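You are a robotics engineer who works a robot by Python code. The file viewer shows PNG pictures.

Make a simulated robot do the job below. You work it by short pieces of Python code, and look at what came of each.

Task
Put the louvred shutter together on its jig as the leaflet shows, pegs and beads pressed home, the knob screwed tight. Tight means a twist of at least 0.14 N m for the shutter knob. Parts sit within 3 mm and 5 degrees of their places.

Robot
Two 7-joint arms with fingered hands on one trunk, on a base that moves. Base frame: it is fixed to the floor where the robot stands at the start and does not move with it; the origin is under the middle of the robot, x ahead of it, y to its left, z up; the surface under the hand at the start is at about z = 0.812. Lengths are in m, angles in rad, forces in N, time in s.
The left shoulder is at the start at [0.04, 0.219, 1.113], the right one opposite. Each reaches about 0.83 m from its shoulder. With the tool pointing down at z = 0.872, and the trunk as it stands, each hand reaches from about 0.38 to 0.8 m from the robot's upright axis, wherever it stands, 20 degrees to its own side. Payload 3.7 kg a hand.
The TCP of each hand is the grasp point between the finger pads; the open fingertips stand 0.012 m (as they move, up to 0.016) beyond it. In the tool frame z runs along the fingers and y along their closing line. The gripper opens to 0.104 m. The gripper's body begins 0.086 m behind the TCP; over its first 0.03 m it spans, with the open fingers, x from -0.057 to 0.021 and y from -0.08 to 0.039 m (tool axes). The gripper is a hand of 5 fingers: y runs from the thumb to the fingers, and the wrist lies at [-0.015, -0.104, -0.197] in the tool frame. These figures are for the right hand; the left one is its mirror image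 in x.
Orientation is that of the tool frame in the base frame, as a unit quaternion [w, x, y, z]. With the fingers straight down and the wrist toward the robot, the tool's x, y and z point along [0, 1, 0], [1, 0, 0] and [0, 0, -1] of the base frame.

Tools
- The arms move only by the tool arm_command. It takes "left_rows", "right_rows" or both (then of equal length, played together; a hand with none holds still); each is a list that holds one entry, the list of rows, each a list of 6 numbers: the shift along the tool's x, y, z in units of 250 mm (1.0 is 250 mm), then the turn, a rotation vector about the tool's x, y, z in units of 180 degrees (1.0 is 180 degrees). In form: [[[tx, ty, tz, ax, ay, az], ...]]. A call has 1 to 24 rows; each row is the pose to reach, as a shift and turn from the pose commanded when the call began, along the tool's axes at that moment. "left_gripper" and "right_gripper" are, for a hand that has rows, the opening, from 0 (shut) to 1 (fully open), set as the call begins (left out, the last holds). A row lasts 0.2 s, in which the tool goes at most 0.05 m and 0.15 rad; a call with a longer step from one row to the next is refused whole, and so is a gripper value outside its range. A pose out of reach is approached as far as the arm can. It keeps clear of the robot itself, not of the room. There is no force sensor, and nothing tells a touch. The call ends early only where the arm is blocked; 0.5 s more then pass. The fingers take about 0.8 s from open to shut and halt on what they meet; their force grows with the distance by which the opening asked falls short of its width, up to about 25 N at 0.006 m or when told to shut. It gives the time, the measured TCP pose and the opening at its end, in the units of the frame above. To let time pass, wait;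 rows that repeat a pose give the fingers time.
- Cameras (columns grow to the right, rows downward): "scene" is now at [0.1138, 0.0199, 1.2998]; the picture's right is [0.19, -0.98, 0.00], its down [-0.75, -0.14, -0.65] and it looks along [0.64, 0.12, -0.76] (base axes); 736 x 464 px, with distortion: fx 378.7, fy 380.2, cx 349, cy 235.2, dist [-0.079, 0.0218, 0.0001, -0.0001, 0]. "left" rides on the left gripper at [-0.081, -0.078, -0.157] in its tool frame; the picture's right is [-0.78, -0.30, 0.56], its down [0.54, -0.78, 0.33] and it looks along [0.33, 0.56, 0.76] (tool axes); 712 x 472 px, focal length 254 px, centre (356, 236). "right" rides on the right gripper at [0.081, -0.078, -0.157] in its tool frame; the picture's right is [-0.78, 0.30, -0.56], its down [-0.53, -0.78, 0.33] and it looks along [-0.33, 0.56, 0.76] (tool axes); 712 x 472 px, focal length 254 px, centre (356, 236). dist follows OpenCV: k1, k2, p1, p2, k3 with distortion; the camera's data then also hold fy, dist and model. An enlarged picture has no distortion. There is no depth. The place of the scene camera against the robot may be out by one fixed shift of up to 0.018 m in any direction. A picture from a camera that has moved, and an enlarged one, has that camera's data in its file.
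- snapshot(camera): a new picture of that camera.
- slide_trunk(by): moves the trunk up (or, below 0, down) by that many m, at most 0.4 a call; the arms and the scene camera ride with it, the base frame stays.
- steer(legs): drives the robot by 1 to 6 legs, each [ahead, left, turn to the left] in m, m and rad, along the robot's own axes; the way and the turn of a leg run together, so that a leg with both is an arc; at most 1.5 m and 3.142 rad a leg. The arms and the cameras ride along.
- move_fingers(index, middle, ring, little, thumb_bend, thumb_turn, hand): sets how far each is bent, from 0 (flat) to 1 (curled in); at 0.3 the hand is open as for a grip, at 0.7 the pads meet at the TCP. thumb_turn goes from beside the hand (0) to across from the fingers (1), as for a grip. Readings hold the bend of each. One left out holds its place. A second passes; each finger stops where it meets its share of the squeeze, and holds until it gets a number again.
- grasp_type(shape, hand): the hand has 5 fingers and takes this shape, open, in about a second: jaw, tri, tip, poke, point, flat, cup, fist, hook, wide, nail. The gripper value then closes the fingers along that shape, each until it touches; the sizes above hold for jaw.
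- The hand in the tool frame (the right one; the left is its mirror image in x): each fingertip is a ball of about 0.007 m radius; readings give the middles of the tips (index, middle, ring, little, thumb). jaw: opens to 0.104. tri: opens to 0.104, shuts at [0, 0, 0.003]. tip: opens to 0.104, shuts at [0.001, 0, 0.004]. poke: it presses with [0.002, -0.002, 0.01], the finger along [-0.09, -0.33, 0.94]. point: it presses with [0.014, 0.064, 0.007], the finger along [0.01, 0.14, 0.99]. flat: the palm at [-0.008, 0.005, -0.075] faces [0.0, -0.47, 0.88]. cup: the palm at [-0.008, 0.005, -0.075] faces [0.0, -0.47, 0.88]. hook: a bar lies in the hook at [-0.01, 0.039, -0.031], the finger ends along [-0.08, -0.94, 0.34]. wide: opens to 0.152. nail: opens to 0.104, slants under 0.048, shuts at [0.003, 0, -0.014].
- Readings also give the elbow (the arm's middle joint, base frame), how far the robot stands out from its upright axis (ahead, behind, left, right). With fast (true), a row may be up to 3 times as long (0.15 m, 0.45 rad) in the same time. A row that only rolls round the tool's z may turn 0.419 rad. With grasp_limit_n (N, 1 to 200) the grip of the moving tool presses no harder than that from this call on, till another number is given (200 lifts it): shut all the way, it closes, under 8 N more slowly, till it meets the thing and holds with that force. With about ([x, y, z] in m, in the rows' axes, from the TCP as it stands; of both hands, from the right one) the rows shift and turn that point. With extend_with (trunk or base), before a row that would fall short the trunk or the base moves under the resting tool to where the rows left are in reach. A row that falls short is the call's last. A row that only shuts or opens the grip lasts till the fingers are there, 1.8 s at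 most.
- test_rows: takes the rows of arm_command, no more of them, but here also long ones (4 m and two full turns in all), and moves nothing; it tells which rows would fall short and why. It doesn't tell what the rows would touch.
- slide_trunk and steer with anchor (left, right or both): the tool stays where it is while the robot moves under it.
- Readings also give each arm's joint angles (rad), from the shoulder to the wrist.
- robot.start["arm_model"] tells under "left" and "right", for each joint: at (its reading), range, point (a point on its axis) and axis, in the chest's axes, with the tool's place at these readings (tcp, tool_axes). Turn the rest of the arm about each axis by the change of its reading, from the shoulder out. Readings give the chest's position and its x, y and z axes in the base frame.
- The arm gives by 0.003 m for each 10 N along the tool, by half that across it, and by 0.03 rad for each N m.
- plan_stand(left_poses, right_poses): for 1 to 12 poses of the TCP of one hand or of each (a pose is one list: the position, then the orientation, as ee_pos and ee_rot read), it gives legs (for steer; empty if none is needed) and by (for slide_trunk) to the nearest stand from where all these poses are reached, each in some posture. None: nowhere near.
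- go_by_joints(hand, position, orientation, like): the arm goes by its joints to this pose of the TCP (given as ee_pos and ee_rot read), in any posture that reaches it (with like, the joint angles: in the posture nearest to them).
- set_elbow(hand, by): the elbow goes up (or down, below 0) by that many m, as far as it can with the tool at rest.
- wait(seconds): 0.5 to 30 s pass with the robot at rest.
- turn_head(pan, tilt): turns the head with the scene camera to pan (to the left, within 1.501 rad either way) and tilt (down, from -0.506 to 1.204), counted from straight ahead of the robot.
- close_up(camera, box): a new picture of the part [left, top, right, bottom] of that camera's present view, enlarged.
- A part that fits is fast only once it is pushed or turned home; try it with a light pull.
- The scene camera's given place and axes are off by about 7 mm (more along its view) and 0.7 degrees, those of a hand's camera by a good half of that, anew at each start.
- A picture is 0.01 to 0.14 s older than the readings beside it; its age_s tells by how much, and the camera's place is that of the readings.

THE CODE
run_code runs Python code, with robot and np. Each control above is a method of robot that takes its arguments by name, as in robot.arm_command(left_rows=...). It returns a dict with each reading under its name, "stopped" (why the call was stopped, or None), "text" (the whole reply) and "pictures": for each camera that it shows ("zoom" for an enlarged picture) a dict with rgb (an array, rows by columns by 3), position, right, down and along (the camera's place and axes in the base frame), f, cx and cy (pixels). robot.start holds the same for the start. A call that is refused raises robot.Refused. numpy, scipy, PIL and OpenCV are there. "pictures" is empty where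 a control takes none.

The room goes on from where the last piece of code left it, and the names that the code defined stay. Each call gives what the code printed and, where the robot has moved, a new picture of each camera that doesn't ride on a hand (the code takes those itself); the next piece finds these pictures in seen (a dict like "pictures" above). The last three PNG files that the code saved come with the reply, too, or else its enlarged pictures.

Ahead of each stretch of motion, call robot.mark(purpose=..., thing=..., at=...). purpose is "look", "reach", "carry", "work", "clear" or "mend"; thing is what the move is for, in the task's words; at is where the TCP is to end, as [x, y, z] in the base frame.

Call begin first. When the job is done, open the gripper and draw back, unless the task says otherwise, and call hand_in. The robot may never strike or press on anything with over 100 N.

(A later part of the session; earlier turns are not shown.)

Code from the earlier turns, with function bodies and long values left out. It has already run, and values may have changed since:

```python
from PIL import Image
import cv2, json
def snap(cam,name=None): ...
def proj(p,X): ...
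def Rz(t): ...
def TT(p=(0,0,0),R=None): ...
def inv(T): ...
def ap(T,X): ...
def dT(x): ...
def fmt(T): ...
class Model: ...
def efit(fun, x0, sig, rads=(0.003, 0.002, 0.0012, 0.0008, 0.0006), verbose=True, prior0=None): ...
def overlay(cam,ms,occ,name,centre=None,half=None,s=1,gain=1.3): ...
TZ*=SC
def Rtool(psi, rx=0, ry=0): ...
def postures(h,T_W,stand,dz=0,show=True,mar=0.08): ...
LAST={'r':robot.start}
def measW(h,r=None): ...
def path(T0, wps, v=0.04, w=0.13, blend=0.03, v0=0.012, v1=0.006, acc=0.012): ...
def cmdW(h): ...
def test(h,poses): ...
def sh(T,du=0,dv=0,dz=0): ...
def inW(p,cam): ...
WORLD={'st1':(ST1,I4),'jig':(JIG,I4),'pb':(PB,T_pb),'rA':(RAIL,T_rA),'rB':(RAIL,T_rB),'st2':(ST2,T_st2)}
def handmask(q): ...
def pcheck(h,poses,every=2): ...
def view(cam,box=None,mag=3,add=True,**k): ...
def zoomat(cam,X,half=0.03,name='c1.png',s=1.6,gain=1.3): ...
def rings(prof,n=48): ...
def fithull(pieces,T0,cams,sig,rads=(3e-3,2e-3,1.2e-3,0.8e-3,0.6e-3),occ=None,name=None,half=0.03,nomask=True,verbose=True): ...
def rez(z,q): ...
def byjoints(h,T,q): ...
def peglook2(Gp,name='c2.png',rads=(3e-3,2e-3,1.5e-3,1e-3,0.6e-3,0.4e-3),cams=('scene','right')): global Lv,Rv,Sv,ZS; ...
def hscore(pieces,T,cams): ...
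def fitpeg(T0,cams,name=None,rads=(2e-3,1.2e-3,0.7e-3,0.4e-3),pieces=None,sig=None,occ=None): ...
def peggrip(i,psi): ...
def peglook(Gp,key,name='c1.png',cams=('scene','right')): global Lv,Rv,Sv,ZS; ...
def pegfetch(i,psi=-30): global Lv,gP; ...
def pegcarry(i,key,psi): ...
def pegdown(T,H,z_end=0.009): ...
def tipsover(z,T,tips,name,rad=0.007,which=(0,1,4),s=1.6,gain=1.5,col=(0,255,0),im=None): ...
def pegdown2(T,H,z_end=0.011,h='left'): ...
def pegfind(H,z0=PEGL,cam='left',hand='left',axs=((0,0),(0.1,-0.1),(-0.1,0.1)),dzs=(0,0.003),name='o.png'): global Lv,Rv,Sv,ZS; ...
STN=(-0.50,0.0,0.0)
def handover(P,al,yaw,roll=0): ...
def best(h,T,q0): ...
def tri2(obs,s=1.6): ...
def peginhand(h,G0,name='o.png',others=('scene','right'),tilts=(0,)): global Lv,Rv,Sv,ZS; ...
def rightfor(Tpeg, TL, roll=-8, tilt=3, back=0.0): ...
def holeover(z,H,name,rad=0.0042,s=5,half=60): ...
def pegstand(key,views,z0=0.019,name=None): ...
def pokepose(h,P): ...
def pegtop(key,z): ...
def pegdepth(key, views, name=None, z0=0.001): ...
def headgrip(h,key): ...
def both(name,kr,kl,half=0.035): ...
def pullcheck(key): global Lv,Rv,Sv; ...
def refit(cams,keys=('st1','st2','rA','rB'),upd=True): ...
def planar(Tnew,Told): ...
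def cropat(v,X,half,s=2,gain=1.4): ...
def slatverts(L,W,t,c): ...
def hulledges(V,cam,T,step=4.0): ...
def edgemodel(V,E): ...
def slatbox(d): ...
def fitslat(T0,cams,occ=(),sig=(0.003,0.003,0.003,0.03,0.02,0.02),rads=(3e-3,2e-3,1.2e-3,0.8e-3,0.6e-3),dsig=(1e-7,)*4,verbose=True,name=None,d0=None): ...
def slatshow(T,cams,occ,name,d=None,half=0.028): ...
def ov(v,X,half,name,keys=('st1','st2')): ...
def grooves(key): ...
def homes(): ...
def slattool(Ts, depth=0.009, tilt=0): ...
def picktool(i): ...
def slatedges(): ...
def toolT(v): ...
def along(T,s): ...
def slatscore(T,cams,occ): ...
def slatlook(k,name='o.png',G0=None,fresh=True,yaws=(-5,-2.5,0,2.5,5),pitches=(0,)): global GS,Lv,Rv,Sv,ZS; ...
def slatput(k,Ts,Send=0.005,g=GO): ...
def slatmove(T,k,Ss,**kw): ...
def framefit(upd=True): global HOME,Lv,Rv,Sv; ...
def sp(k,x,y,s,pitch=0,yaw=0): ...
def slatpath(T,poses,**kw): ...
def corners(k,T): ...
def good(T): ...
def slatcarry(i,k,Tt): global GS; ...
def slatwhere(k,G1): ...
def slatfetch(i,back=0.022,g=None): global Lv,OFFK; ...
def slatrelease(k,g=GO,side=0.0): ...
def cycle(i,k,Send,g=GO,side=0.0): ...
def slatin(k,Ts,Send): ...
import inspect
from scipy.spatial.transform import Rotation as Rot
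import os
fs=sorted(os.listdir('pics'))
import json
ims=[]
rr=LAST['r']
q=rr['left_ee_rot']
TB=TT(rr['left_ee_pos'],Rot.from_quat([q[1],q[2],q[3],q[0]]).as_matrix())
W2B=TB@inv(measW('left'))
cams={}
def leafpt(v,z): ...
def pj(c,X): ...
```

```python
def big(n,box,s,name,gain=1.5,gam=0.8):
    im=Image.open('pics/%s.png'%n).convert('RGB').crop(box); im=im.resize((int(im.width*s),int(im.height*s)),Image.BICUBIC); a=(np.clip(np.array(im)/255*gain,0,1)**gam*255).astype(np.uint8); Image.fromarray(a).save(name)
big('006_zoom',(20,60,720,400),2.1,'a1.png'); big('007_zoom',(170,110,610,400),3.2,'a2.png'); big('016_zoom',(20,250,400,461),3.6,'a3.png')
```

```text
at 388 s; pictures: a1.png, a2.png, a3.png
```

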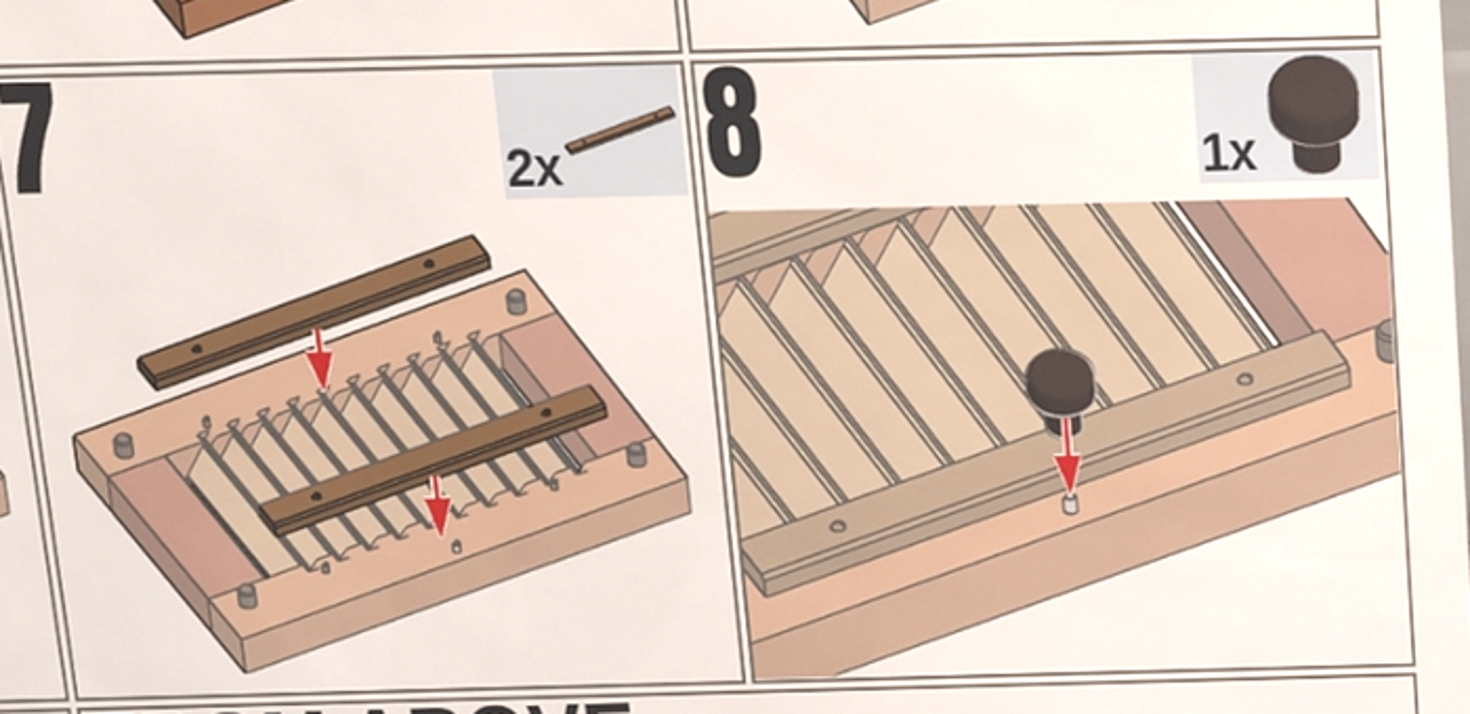

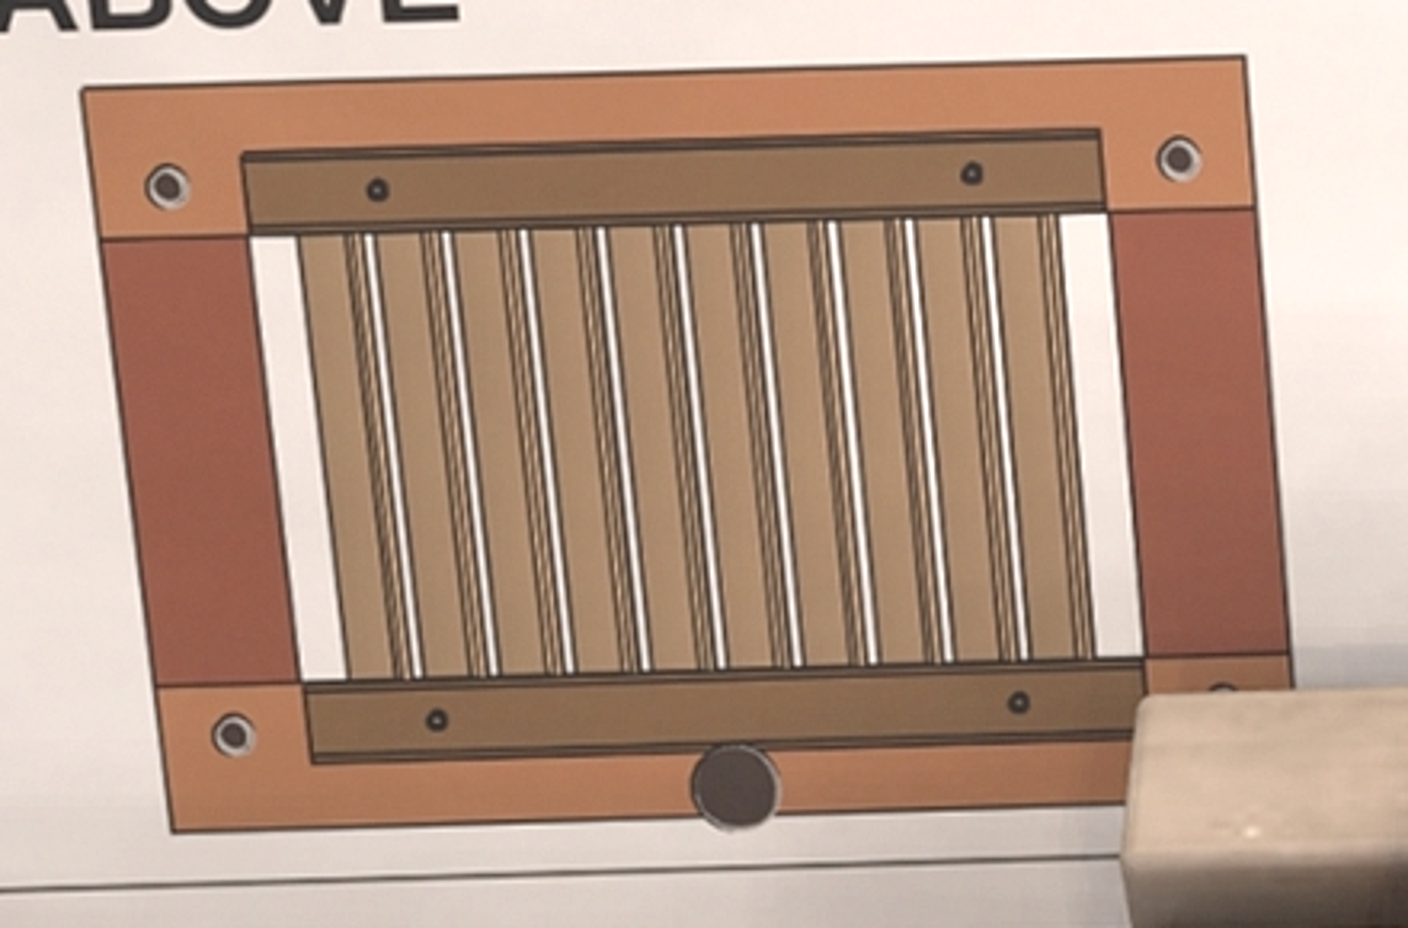

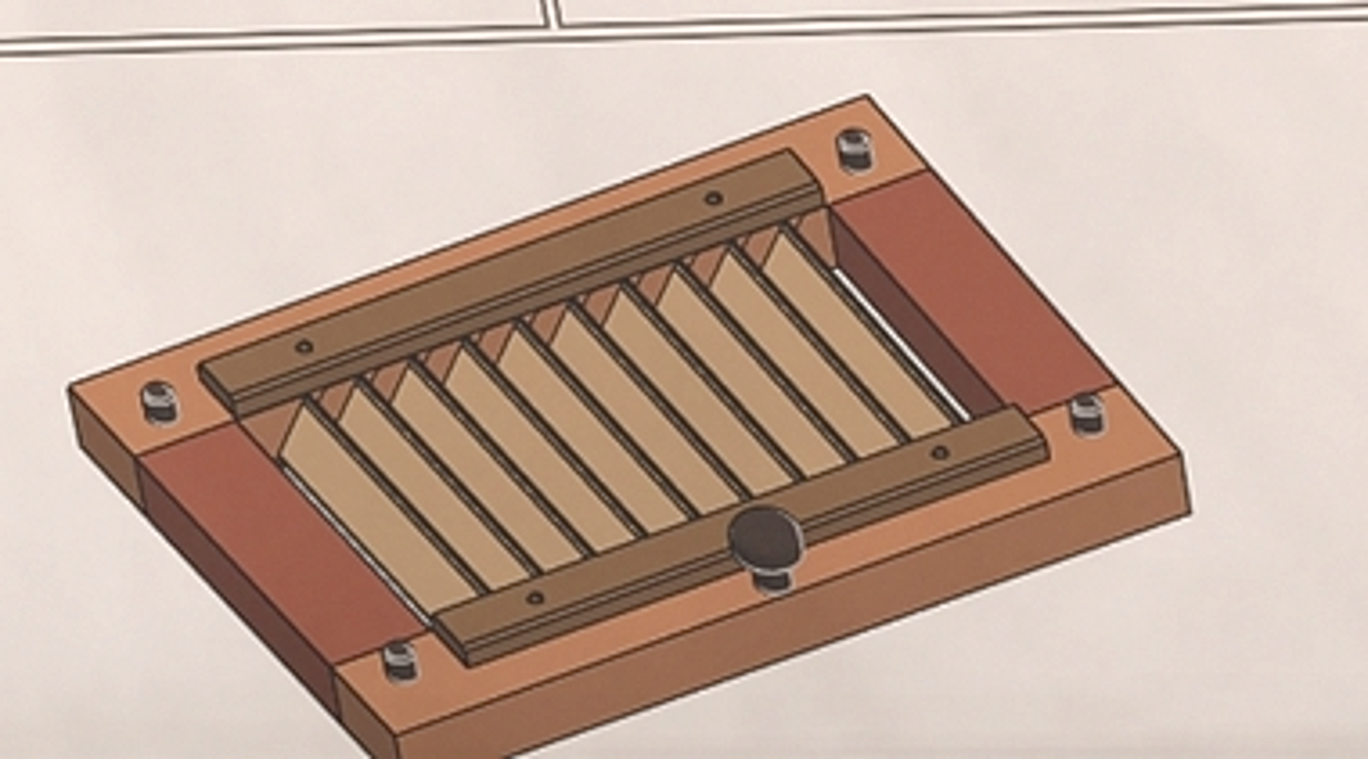

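```python
for k in ('b1','b2','knob'): print(k,fmt(WORLD[k][1]),getattr(WORLD[k][0],'boxes',None))
Sv=view('scene',[0,80,600,390],2.5,add=False,verbose=False)
ims=[]
for X in ([-0.19,-0.27,-0.005],[0.08,-0.26,-0.005],[-0.075,0.28,-0.005],[-0.075,0.53,-0.005]):
    z=zoomat('scene',X,0.04,'tmp.png',s=1.0,gain=1.8); ims.append(np.array(Image.open('tmp.png').convert('RGB').resize((736,461))))
os.remove('tmp.png'); Image.fromarray(np.vstack([np.hstack(ims[:2]),np.hstack(ims[2:])])).save('a1.png')
Image.fromarray(robot.snapshot(camera='right')['pictures']['right']['rgb']).save('a2.png')
```

```text
b1 mm [0. 0. 0.] deg [0. 0. 0.] [(array([-0.0944,  0.2634, -0.0118]), array([-0.0547,  0.5666,  0.    ]))]
b2 mm [0. 0. 0.] deg [0. 0. 0.] [(array([-0.2038, -0.2833, -0.0118]), array([ 0.0944, -0.2435,  0.    ]))]
knob mm [0. 0. 0.] deg [0. 0. 0.] [(array([ 0.2207,  0.0596, -0.0118]), array([0.2604, 0.0994, 0.0249]))]
at 388 s; pictures: a1.png, a2.png
```

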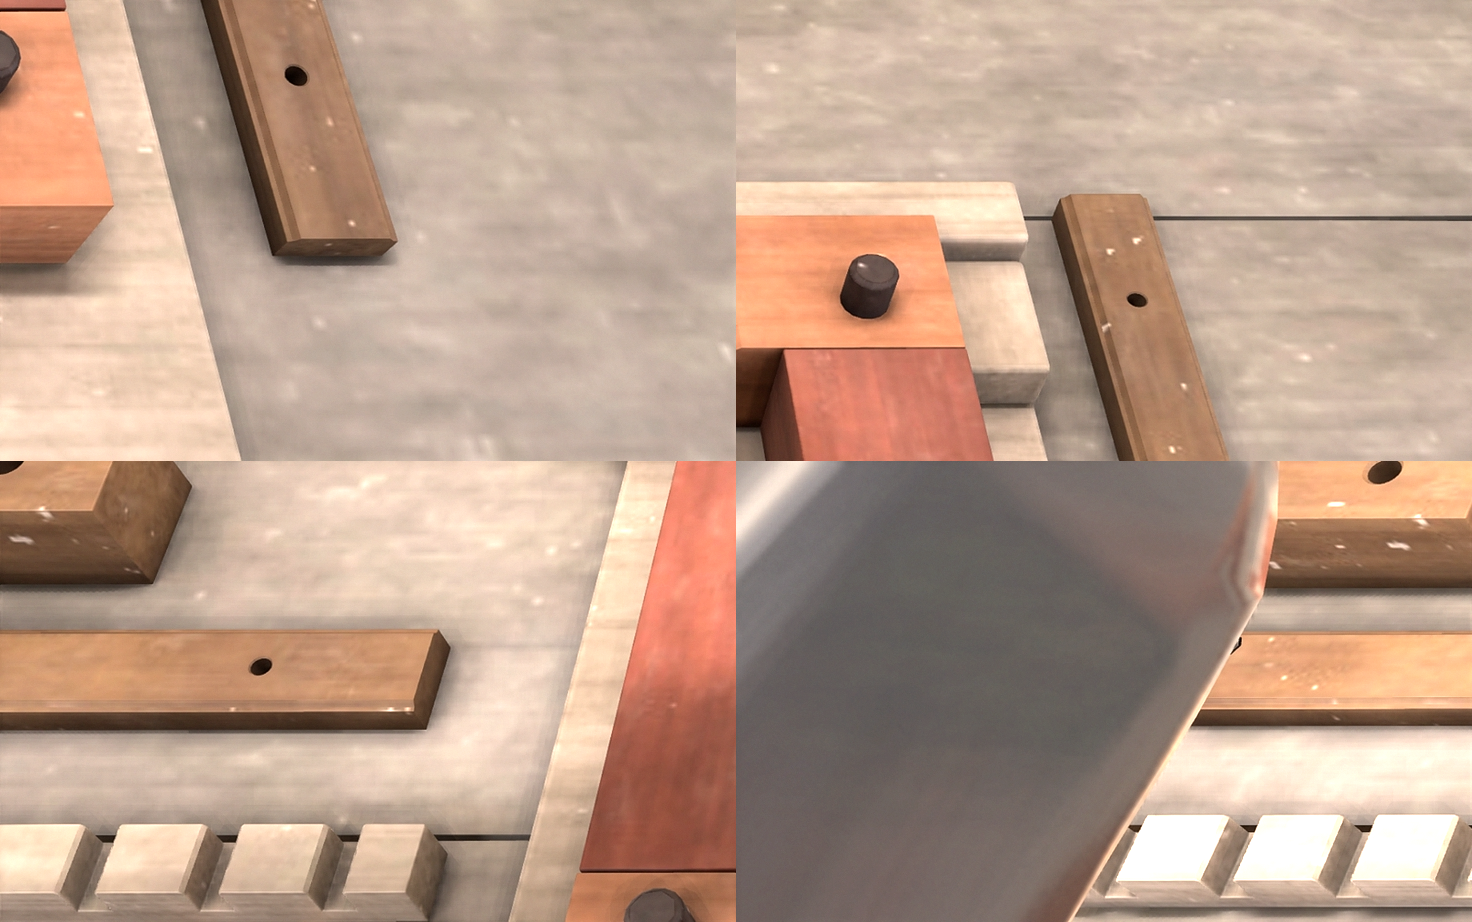

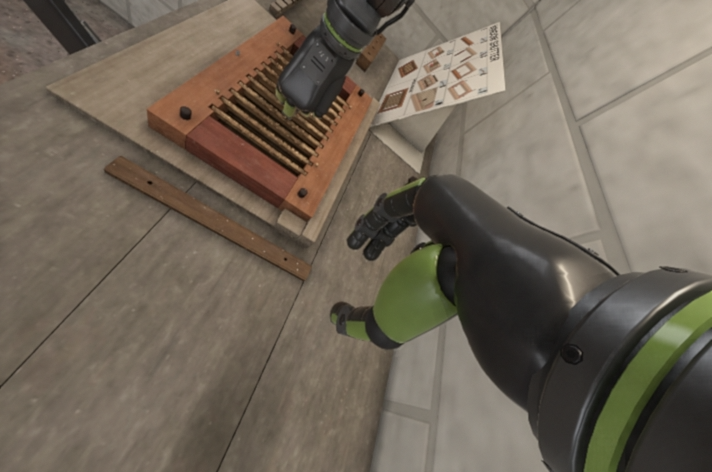

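```python
BD=np.array([0.290,0.028,0.010,0.0025])
def beadverts(L,W,H,c):
    pr=[(-W/2,0),(W/2,0),(W/2,H-c),(W/2-c,H),(-W/2+c,H),(-W/2,H-c)]
    return np.array([[s*L/2,y,z] for s in (1,-1) for y,z in pr])
HX=0.1007; HR=0.0028
def circ(c,r,n=14):
    a=np.arange(n)*2*np.pi/n; m=Model(); m.P=np.c_[c[0]+r*np.cos(a),c[1]+r*np.sin(a),np.full(n,c[2])]; m.D=np.c_[-np.sin(a),np.cos(a),0*a]; return m
def fitbead(T0,cams,occ=(),sig=(0.003,0.003,0.003,0.03,0.02,0.02),rads=(3e-3,2e-3,1.2e-3,0.8e-3,0.6e-3),dsig=(1e-7,)*6,verbose=True,holes=True):
    d0=np.r_[BD,HX,HR]; x=np.zeros(12); occ=list(occ)
    def ms(y,E,hl):
        d=d0+y[6:]; T=T0@dT(y); o=[(edgemodel(beadverts(*d[:4]),E),T)]
        if hl: o+=[(circ([s*d[4],0,d[2]],d[5]),T) for s in (1,-1)]
        return o
    for k,rad in enumerate(rads):
        Es=[hulledges(beadverts(*(d0+x[6:])[:4]),c,T0@dT(x)) for c in cams]; hl=holes and rad<1.3e-3
        x,cov=efit(lambda y:[(c,ms(y,E,hl),occ) for c,E in zip(cams,Es)],x,list(sig)+list(dsig),rads=(rad,),verbose=verbose and k==len(rads)-1,prior0=np.zeros(12))
    return T0@dT(x),d0+x[6:]
def beadms(T,c,d=None):
    d=np.r_[BD,HX,HR] if d is None else d; V=beadverts(*d[:4]); return [(edgemodel(V,hulledges(V,c,T)),T)]+[(circ([s*d[4],0,d[2]],d[5]),T) for s in (1,-1)]
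def beadshow(T,cs,name,occ=(),half=0.04,d=None,size=370):
    ims=[]
    for c,xx in cs:
        X=ap(T,[xx,0,0.005]); hp=int(half*c['f']/((X-c['position'])@c['along'])); overlay(c,beadms(T,c,d),list(occ),'tmp.png',X,(hp,hp),size/2/hp,gain=1.6); ims.append(np.array(Image.open('tmp.png').convert('RGB').resize((size,size))))
    os.remove('tmp.png')
    if len(ims)>4:
        while len(ims)%4: ims.append(np.zeros_like(ims[0]))
        Image.fromarray(np.vstack([np.hstack(ims[i:i+4]) for i in range(0,len(ims),4)])).save(name)
    else: Image.fromarray(np.hstack(ims)).save(name)
Sv=view('scene',[0,80,600,390],2.5,add=False); Rv=view('right',[60,0,420,300],3,add=False)
T2=TT([-0.055,-0.2635,TZ]); 
Z2=[rez(zoomat(cm,ap(T2,[s*0.115,0,0]),0.065,None),V_) for cm,V_ in (('scene',Sv),('right',Rv)) for s in (1,-1)]
for z in Z2: handmask(z)
B2,d=fitbead(T2,Z2,sig=(0.004,0.004,0.0003,0.002,0.002,0.03),rads=(5e-3,3e-3,2e-3,1.2e-3,0.8e-3,0.6e-3),dsig=(0.004,0.001,0.001,0.0005,0.001,0.0004)); print(fmt(B2),d)
beadshow(B2,list(zip(Z2,(0.12,-0.12,0.12,-0.12))),'a1.png',d=d)
```

```text
scene patches 284 (0.29) edges 1354/1462 (0.41 px) shiftW [0.02 0.06 0.19] [-0.01 -0.01 -0.  ] vs patch only [-0. -0. -0. -0.  0. -0.] sd [0.06 0.07 0.04 0.11 0.09 0.04]
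  right patches 144 (0.35) edges 1173/1373 (0.52 px) shiftW [-1.43  0.35 -0.24] [0.   0.   0.05] vs patch only [-0.1  0.   0.   0.   0.1  0. ] sd [0.09 0.07 0.06 0.12 0.14 0.1 ]
 fit 79/80(0.08) 3/6(0.91) 0/0(0.00) 68/68(0.13) 0/0(0.00) 3/6(0.96) 89/124(0.30) 3/6(1.15) 0/0(0.00) 73/84(0.21) 0/0(0.00) 3/7(1.45) sd [0.11 0.03 0.2  1.93 0.5  0.25 0.22 0.19 0.39 0.36 0.36 0.2 ]
mm [ -51.37 -265.09  -12.26] deg [-0.04 -0.02 -0.02] [0.2909 0.0287 0.0088 0.0029 0.1009 0.0029]
at 388 s; pictures: a1.png
```

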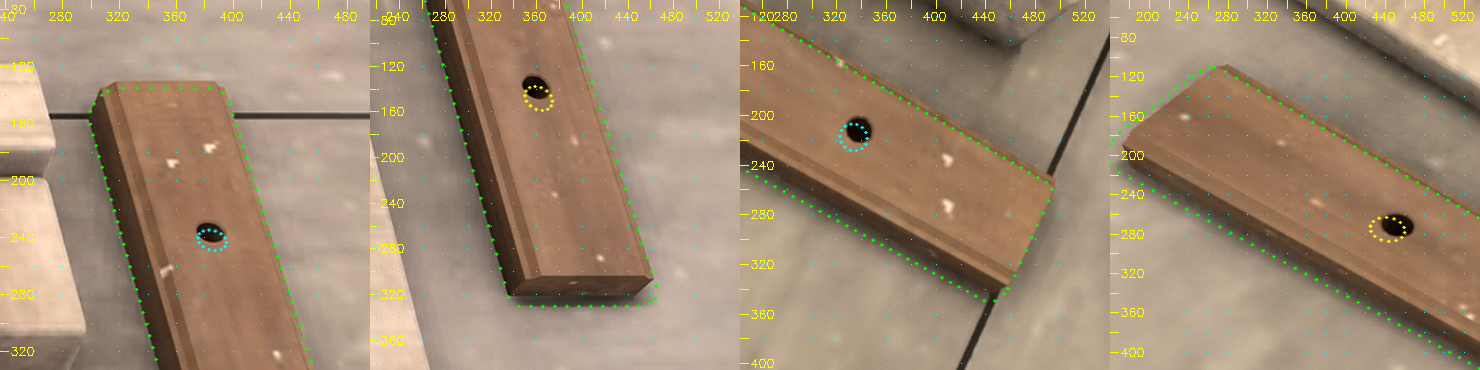

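```python
from scipy import ndimage as ndi
def holefind(c,X,rad=0.006,r=0.0028):
    X=np.array(X,float); p=proj(c,X); s=c['f']/((X-c['position'])@c['along']); R=int(rad*s+r*s+3); H_,W_=c['rgb'].shape[:2]
    x0,y0=int(p[0])-R,int(p[1])-R
    if x0<0 or y0<0 or x0+2*R>=W_ or y0+2*R>=H_: return None
    g=c['rgb'][y0:y0+2*R+1,x0:x0+2*R+1,0].astype(float); gs=ndi.gaussian_filter(g,0.35*r*s)
    yy,xx=np.mgrid[:2*R+1,:2*R+1]; rr=np.hypot(xx+x0-p[0],yy+y0-p[1]); dog=ndi.gaussian_filter(g,1.6*r*s)-gs; dog[rr>rad*s]=-1e9; iy,ix=np.unravel_index(dog.argmax(),dog.shape)
    r2=np.hypot(xx-ix,yy-iy); bg=np.median(g[(r2>1.4*r*s)&(r2<2*r*s)]); lo=gs[iy,ix]
    if lo>0.6*bg: return None
    lab,_=ndi.label(g<lo+0.6*(bg-lo)); m=lab==lab[iy,ix]
    if lab[iy,ix]==0 or m.sum()>2.2*np.pi*(r*s)**2: return None
    return np.array([xx[m].mean()+x0,yy[m].mean()+y0])
HP=[]
for s,cs in ((1,(Z2[0],Z2[2])),(-1,(Z2[1],Z2[3]))):
    ob=[(c,holefind(c,ap(B2,[s*HX,0,0.01]))) for c in cs]; X,e=tri2(ob,1.0); print((X*1000).round(2),e); HP.append(X)
print(np.linalg.norm(HP[0]-HP[1]))
T2=TT([*(HP[0]+HP[1])[:2]/2,TZ],Rz(np.arctan2(*(HP[0]-HP[1])[[1,0]])))
BD=np.array([0.290,0.028,(HP[0][2]+HP[1][2])/2-TZ,0.0025])
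B2,d=fitbead(T2,Z2,sig=(0.001,0.001,0.0005,0.002,0.002,0.003),rads=(1.2e-3,0.8e-3,0.6e-3,0.5e-3),dsig=(0.004,0.001,0.001,0.0005,0.001,0.0004)); print(fmt(B2),d)
beadshow(B2,list(zip(Z2,(0.12,-0.12,0.12,-0.12))),'a1.png',d=d)
```

```text
[  49.4  -263.85   -0.94] [np.float64(0.8), np.float64(0.9)]
[-150.73 -263.92   -1.13] [np.float64(0.7), np.float64(1.0)]
0.20012362083726795
 fit 88/88(0.06) 14/14(0.15) 0/0(0.00) 67/67(0.07) 0/0(0.00) 14/14(0.43) 118/120(0.11) 14/14(0.17) 0/0(0.00) 98/103(0.17) 0/0(0.00) 14/14(0.32) sd [0.06 0.02 0.19 1.94 0.45 0.23 0.16 0.17 0.24 0.2  0.08 0.05]
mm [ -50.68 -264.01  -11.59] deg [-0.   -0.03 -0.01] [0.2881 0.0272 0.0105 0.0021 0.1001 0.0027]
at 388 s; pictures: a1.png
```

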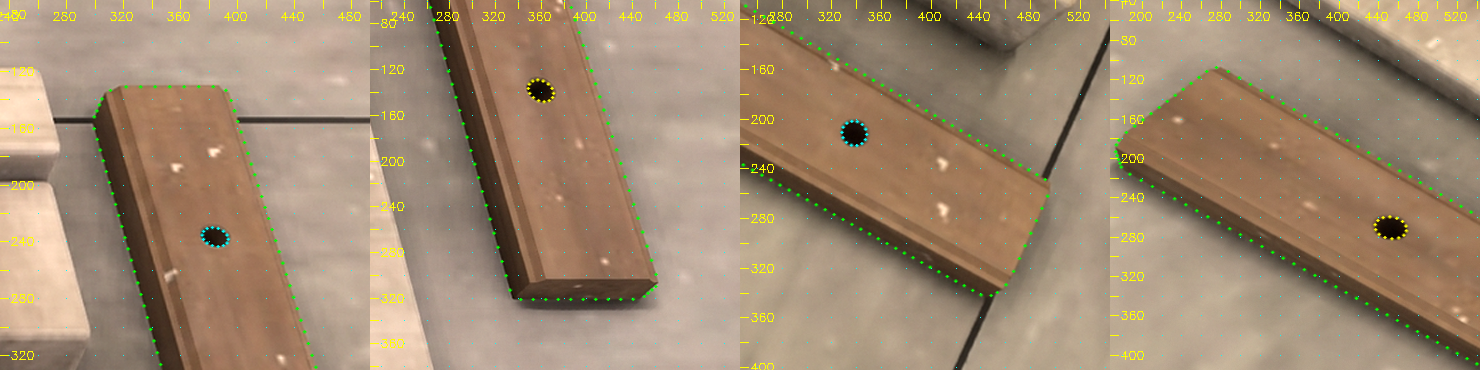

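```python
BD=d[:4].copy(); HX=d[4]; HR=d[5]
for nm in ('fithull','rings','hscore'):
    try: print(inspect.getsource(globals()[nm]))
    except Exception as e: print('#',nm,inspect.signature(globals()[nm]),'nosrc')
import re
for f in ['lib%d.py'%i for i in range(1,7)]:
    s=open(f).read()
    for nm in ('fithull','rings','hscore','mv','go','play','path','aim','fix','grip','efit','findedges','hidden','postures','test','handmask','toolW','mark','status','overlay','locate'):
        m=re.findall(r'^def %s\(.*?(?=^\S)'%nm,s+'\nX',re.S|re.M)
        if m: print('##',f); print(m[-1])
```

```text
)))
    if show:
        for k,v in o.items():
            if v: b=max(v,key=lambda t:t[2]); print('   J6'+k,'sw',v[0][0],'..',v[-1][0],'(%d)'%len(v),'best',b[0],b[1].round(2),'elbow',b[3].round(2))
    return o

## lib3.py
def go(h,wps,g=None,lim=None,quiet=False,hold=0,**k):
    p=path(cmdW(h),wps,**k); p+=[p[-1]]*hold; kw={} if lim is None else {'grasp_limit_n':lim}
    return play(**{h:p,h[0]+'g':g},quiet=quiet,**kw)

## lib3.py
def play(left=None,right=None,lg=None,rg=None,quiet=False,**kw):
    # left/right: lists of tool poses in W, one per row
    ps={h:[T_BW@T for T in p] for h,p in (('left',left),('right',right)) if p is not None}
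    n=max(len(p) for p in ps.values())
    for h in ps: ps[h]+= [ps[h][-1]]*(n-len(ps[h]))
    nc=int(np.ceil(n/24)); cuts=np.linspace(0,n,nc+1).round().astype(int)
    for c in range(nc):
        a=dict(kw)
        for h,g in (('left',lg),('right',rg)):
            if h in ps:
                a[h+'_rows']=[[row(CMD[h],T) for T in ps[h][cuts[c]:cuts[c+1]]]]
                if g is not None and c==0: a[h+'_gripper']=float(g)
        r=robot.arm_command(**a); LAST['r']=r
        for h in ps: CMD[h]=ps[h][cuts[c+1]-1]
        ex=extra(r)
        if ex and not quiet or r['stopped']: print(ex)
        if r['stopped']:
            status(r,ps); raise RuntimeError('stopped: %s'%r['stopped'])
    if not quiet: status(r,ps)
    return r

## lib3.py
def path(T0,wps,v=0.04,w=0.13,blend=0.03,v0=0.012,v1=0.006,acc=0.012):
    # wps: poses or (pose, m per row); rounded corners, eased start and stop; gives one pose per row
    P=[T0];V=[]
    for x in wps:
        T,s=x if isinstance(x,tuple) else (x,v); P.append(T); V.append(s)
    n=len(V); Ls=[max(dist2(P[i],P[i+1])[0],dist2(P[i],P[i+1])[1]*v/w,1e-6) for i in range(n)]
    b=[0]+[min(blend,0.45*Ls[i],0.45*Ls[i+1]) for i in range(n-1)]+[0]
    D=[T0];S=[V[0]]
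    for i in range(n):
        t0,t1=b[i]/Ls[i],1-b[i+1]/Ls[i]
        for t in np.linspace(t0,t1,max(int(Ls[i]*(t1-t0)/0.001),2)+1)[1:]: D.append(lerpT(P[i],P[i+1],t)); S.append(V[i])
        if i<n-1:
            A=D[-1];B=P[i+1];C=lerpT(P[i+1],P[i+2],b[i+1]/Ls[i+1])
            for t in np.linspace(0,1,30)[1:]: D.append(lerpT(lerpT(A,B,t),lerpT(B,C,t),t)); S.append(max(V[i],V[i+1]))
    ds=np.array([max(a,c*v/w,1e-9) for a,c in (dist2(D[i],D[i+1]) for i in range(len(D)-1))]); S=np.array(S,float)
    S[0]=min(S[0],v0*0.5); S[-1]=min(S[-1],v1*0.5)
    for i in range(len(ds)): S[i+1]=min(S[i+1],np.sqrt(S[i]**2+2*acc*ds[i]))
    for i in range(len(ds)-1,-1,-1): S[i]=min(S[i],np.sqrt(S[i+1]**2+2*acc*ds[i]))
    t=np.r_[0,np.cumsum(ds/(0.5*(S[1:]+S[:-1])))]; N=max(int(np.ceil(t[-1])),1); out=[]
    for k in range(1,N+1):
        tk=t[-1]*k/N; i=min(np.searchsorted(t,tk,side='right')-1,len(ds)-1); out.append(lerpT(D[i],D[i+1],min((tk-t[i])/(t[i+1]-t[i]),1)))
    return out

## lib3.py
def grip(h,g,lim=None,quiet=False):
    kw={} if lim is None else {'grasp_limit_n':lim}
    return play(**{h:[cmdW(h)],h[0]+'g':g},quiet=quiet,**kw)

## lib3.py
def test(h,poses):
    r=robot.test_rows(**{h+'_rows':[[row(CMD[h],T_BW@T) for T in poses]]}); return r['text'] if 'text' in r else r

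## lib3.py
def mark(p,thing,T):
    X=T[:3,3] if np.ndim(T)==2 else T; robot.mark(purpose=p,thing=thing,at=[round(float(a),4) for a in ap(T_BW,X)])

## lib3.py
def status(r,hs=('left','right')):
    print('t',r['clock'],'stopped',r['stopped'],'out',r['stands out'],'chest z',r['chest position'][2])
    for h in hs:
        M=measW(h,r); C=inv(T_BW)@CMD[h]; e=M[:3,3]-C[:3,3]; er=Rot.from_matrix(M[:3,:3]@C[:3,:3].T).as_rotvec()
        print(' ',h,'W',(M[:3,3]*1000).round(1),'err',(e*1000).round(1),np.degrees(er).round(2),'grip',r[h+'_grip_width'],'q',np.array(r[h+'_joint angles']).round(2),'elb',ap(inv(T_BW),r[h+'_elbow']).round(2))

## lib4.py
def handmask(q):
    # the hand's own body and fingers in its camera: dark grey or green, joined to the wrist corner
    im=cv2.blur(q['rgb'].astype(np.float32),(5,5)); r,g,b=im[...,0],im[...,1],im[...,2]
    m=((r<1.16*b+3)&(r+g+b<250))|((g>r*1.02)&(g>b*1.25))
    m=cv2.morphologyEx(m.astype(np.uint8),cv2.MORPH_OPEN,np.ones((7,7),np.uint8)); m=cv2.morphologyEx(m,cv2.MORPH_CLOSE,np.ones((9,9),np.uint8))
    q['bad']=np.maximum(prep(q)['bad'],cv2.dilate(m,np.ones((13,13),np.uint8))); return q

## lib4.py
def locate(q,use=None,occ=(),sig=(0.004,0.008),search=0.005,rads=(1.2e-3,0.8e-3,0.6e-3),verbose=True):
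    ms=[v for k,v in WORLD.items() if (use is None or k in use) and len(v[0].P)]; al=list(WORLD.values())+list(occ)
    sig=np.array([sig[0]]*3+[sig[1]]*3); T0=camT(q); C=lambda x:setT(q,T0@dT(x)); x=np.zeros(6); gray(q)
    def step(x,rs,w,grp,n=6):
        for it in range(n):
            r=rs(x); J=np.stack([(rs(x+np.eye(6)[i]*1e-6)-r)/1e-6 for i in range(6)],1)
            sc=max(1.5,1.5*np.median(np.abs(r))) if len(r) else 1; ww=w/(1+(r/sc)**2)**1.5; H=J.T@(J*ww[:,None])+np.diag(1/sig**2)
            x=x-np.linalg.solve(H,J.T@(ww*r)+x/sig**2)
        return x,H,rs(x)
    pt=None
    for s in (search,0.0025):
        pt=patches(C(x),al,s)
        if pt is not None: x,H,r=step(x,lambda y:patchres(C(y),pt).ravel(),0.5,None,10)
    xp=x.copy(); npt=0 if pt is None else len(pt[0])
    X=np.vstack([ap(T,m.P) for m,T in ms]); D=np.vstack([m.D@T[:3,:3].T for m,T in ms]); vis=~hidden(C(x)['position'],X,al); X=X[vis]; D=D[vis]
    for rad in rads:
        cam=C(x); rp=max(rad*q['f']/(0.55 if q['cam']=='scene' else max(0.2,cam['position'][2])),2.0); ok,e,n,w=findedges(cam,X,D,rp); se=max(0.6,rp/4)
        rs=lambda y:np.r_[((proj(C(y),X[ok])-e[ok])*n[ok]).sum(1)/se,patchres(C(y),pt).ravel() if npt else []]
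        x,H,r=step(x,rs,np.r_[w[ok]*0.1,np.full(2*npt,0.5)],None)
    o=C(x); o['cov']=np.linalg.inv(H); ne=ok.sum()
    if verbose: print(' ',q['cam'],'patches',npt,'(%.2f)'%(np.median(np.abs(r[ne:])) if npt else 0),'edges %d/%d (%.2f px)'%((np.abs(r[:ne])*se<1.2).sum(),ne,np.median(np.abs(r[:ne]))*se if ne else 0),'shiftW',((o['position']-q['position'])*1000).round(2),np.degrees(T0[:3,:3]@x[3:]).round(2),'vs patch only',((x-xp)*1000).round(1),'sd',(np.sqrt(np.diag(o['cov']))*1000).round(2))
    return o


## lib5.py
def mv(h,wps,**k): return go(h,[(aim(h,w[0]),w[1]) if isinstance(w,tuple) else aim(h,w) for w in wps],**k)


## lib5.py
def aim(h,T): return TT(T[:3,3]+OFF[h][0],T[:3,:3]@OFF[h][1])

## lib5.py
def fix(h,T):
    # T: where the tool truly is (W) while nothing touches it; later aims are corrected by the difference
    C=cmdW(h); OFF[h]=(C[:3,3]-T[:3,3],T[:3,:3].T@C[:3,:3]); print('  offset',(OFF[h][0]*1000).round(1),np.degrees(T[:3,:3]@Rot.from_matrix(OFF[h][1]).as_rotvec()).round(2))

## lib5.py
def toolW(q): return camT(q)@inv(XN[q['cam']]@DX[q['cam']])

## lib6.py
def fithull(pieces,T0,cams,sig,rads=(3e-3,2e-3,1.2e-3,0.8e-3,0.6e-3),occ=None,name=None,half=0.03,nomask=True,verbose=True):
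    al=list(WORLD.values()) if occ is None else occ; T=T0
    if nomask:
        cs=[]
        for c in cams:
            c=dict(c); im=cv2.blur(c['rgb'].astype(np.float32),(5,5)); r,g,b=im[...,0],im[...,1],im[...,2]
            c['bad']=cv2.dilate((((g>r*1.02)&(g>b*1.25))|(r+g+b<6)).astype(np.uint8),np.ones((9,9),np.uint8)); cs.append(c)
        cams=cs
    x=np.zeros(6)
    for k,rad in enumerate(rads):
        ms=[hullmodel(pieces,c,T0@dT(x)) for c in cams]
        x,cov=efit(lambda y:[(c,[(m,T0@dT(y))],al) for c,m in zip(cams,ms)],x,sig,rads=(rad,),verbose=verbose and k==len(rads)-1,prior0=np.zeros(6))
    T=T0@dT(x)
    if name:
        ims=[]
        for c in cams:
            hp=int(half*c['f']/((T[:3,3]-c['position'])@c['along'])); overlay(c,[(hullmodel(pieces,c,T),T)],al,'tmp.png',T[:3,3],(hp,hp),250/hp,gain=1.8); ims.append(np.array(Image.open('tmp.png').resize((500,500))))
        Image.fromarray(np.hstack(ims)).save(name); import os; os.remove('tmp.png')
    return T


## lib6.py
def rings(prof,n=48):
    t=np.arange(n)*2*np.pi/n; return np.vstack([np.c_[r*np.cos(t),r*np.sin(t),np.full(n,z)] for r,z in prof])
at 388 s; pictures: none, as the robot has not moved
```

```python
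Lv=view('left',[240,40,712,472],2.2,add=False,verbose=False)
VW={'scene':Sv,'right':Rv,'left':Lv}
def sees(V,X,m=30):
    q=inW(snap(V['cam']),V['cam']); p=proj(q,X); return (np.array(X)-q['position'])@q['along']>0 and m<p[0]<q['rgb'].shape[1]-m and m<p[1]<q['rgb'].shape[0]-m
ZF=0.034
DW0={'fl':[0.0130,0.1012],'fr':[0.0132,-0.0992],'nl':[-0.1652,0.101],'nr':[-0.165,-0.0994],'stud':[-0.188,0.001]}
ZD={}; rowsim=[]
for k,p in DW0.items():
    X=[*p,ZF]; ZD[k]=[rez(zoomat(cm,X,0.01,None),V_) for cm,V_ in VW.items() if sees(V_,X)]; print(k,[z['cam'] for z in ZD[k]])
    ims=[]
    for c in ZD[k]:
        p_=proj(c,np.array(X)+[0,0,0.004]); hp=int(0.012*c['f']/((np.array(X)-c['position'])@c['along'])); M=np.array([[150/hp,0,150-p_[0]*150/hp],[0,150/hp,150-p_[1]*150/hp]]); a=cv2.warpAffine(c['rgb'],M,(300,300),flags=cv2.INTER_CUBIC); a=(a*1.3).clip(0,255).astype(np.uint8)
        for zz in (0,0.007):
            for q_ in proj(c,circ([*p,ZF+zz],0.0025,24).P): cv2.circle(a,tuple((M@np.r_[q_,1]).round().astype(int).tolist()),1,(0,255,0),-1)
        ims.append(a)
    while len(ims)<3: ims.append(np.zeros((300,300,3),np.uint8))
    rowsim.append(np.vstack(ims))
Image.fromarray(np.hstack(rowsim)).save('a1.png')
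```

```text
fl ['scene', 'right', 'left']
fr ['scene', 'right', 'left']
nl ['scene', 'right', 'left']
nr ['scene', 'right', 'left']
stud ['scene', 'right', 'left']
at 388 s; pictures: a1.png
```

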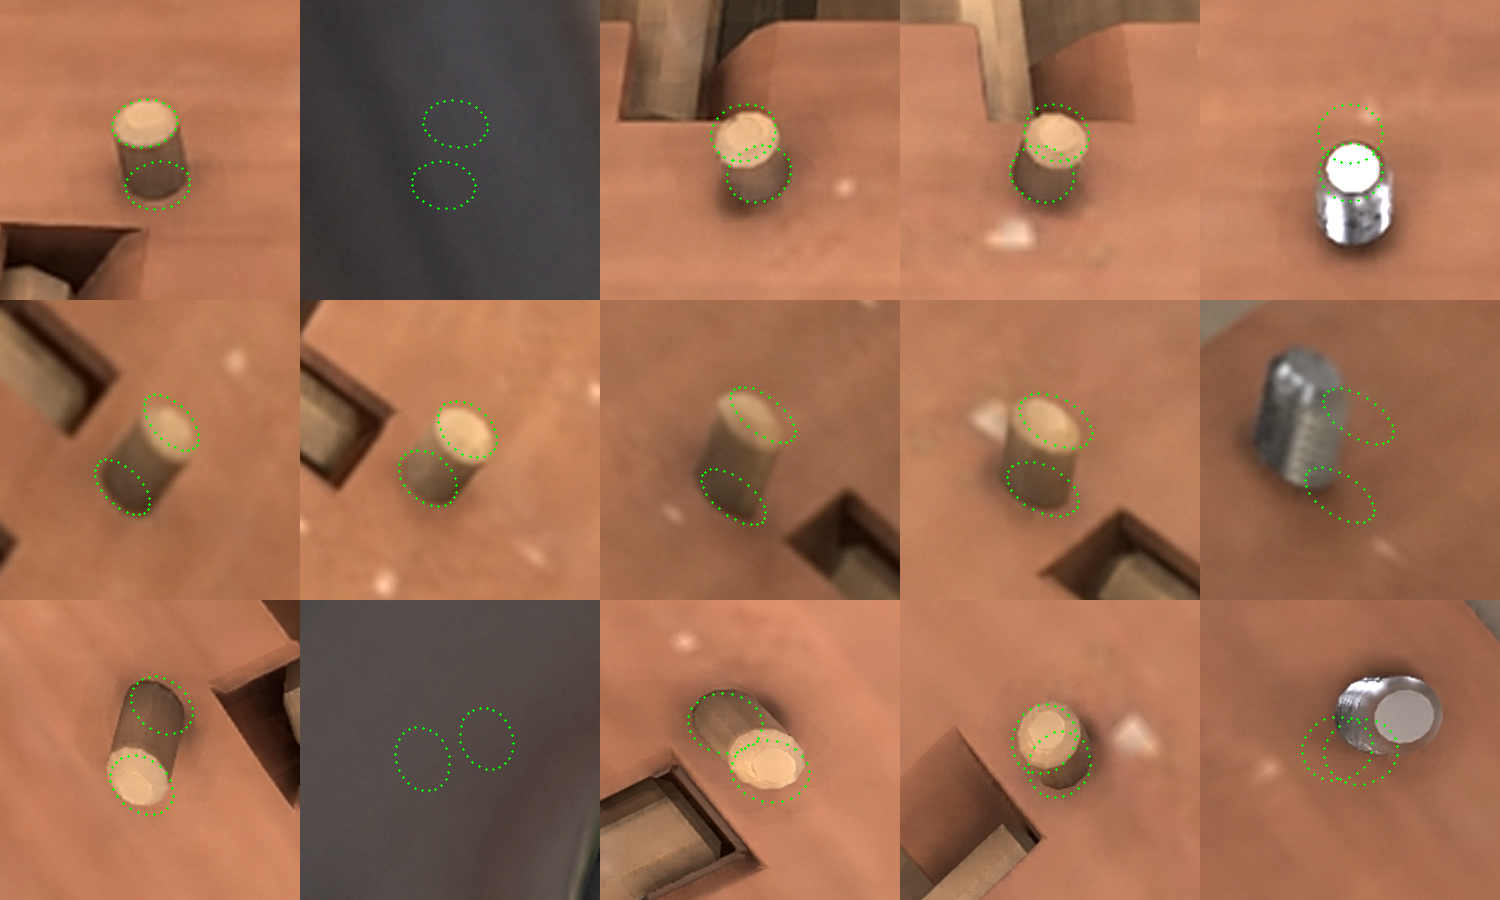

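```python
DOW=[rings([(0.0025,0),(0.0025,0.0062),(0.0017,0.007)])]; STUD=[rings([(0.003,0),(0.003,0.009),(0.0021,0.010)])]
DWP={}
for k,p in DW0.items():
    cs=ZD[k] if k!='fr' else [ZD[k][1]]
    T=fithull(STUD if k=='stud' else DOW,TT([*(p if k!='stud' else [-0.1915,0.001]),ZF]),cs,[0.001,0.001,0.0005 if k!='fr' else 1e-5,1e-5,1e-5,1e-5],rads=(1e-3,0.7e-3,0.5e-3,0.4e-3),name='a1.png' if k=='stud' else ('a2.png' if k=='nl' else None),half=0.014); DWP[k]=T[:3,3]; print(k,(T[:3,3]*1000).round(2),'in st1',(ap(inv(WORLD['st1'][1]),T[:3,3])*1000).round(2))
print(fmt(WORLD['st1'][1]),fmt(WORLD['st2'][1]),WORLD['st1'][0].boxes,WORLD['st2'][0].boxes)
```

```text
fit 20/20(0.27) 16/16(0.23) 40/42(0.13) sd [0.13 0.1  0.15 0.01 0.01 0.01]
fl [ 13.59 101.18  33.83] in st1 [ 14.73 100.22  33.03]
 fit 24/26(0.33) sd [0.13 0.21 0.01 0.01 0.01 0.01]
fr [ 13.51 -99.24  34.  ] in st1 [  14.39 -100.2    33.22]
 fit 24/31(0.57) 26/27(0.39) 51/74(0.85) sd [0.04 0.1  0.13 0.01 0.01 0.01]
nl [-165.59  100.79   33.88] in st1 [-164.44  100.06   33.7 ]
 fit 26/28(0.29) 30/32(0.35) 45/54(0.84) sd [0.05 0.05 0.11 0.01 0.01 0.01]
nr [-165.52  -99.55   33.92] in st1 [-164.63 -100.27   33.76]
 fit 22/28(0.52) 25/27(0.37) 36/51(0.49) sd [0.05 0.05 0.15 0.01 0.01 0.01]
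stud [-191.63    0.58   34.57] in st1 [-190.61   -0.11   34.5 ]
mm [-0.9   0.95  0.74] deg [ 0.   -0.2   0.07] mm [-151.48    0.88    0.19] deg [-0.05 -0.11  0.01] [(array([ 0.    , -0.1957,  0.    ]), array([0.0496, 0.1957, 0.0335]))] [(array([-0.0496, -0.1957,  0.    ]), array([0.    , 0.1957, 0.0335]))]
at 388 s; pictures: a2.png, a1.png
```

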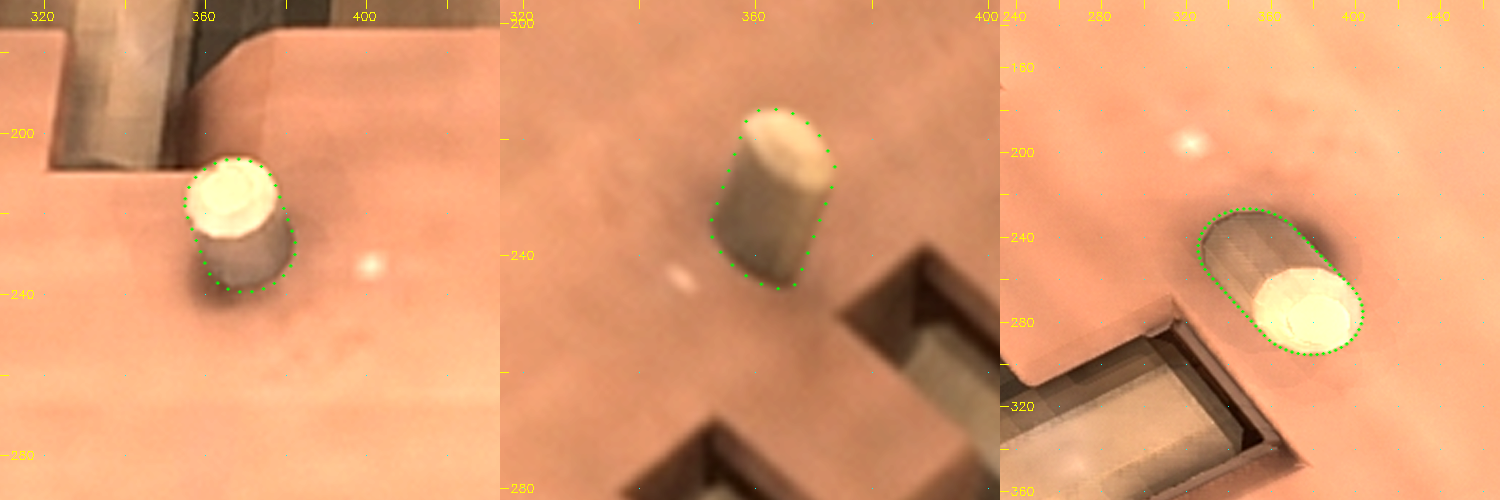

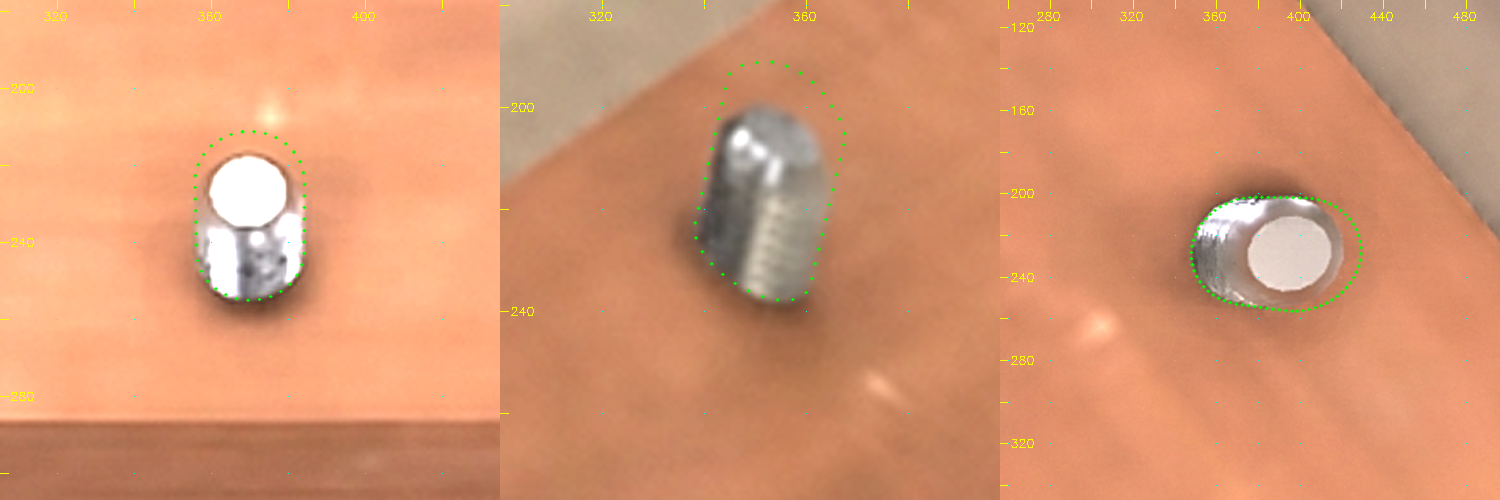

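```python
STUD=[rings([(0.003,0),(0.003,0.0062),(0.0021,0.008)])]
T=fithull(STUD,TT([-0.1916,0.0006,ZF]),ZD['stud'],[0.001,0.001,0.0005,1e-5,1e-5,1e-5],rads=(0.7e-3,0.5e-3,0.4e-3),name='a1.png',half=0.014); DWP['stud']=T[:3,3]; print(T[:3,3])
S1I=inv(WORLD['st1'][1]); DWL={k:ap(S1I,v) for k,v in DWP.items()}
print(LAST['r']['right_fingertips'],LAST['r']['right_grip_width'])
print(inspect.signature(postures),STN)
C=cmdW('left'); g2=TT([-0.0507,-0.264,TZ+0.0118],Rtool(-90)); pf=TT([0.0135,0.001,0.047],Rtool(0)); g1=TT([-0.075,0.41,0],Rtool(0)); pn=TT([-0.1655,0.014,0.047],Rtool(0))
p=path(C,[sh(g2,0,0.06,0.10),g2,sh(g2,0,0,0.08),sh(pf,0,0,0.03),pf,sh(pf,0,0,0.04),sh(g1,0,0,0.08),g1,sh(g1,0,0,0.08),sh(pn,0,0,0.03),pn],v=0.047,w=0.14,acc=0.03)
pcheck('left',p,every=3)
for T in (g2,pf,g1,pn): print(test('left',[T])[:300])
```

```text
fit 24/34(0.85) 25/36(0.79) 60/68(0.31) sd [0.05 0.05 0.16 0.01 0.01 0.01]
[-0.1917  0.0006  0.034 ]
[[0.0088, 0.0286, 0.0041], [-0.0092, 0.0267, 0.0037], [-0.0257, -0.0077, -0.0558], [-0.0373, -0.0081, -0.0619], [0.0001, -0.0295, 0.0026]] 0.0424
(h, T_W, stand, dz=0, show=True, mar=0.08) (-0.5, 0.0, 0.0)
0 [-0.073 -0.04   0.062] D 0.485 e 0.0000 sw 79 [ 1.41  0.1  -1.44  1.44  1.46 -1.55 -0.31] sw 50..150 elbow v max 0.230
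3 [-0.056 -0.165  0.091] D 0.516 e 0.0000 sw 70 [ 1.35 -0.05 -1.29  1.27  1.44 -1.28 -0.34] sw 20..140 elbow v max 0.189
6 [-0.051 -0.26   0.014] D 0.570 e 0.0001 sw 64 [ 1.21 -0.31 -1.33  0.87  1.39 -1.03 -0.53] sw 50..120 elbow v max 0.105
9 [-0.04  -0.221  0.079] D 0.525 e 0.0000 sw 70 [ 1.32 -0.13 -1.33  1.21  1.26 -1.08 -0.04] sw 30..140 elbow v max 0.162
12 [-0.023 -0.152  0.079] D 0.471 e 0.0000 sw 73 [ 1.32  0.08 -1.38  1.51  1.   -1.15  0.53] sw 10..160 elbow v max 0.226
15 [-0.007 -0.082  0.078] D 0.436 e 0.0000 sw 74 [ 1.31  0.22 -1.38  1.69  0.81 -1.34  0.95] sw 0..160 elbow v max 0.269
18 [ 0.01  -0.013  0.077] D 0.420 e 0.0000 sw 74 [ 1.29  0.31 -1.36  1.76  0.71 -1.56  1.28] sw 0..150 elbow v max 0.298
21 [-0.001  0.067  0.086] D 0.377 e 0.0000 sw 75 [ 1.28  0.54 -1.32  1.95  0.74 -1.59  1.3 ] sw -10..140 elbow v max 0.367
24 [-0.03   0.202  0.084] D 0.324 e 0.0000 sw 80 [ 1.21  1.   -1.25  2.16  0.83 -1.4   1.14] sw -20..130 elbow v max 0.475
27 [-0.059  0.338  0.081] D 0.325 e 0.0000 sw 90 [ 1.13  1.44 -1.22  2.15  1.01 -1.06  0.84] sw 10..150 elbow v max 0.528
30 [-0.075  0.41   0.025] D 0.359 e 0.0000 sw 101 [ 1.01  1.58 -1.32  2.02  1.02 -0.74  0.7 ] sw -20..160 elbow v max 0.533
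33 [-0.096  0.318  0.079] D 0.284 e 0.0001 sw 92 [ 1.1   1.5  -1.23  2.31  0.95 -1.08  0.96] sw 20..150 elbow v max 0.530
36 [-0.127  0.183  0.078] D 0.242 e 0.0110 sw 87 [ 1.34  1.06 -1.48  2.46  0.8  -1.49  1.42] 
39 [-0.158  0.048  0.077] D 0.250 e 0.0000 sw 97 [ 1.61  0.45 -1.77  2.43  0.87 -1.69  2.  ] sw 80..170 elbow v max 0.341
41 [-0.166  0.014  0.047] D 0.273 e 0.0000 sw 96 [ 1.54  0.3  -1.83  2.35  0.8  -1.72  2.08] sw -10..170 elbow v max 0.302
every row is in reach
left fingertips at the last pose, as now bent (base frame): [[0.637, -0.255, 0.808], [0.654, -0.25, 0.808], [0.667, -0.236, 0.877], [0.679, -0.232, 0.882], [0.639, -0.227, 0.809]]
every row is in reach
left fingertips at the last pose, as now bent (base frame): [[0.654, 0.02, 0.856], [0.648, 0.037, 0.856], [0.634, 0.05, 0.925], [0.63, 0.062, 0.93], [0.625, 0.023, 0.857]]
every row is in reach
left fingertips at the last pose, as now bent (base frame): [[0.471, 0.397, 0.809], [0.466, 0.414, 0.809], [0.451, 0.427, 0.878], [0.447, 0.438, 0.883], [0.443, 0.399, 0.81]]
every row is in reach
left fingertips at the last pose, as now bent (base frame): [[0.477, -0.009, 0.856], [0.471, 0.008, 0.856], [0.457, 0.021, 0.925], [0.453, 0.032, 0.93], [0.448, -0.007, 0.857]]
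at 388 s; pictures: scene, a1.png
```

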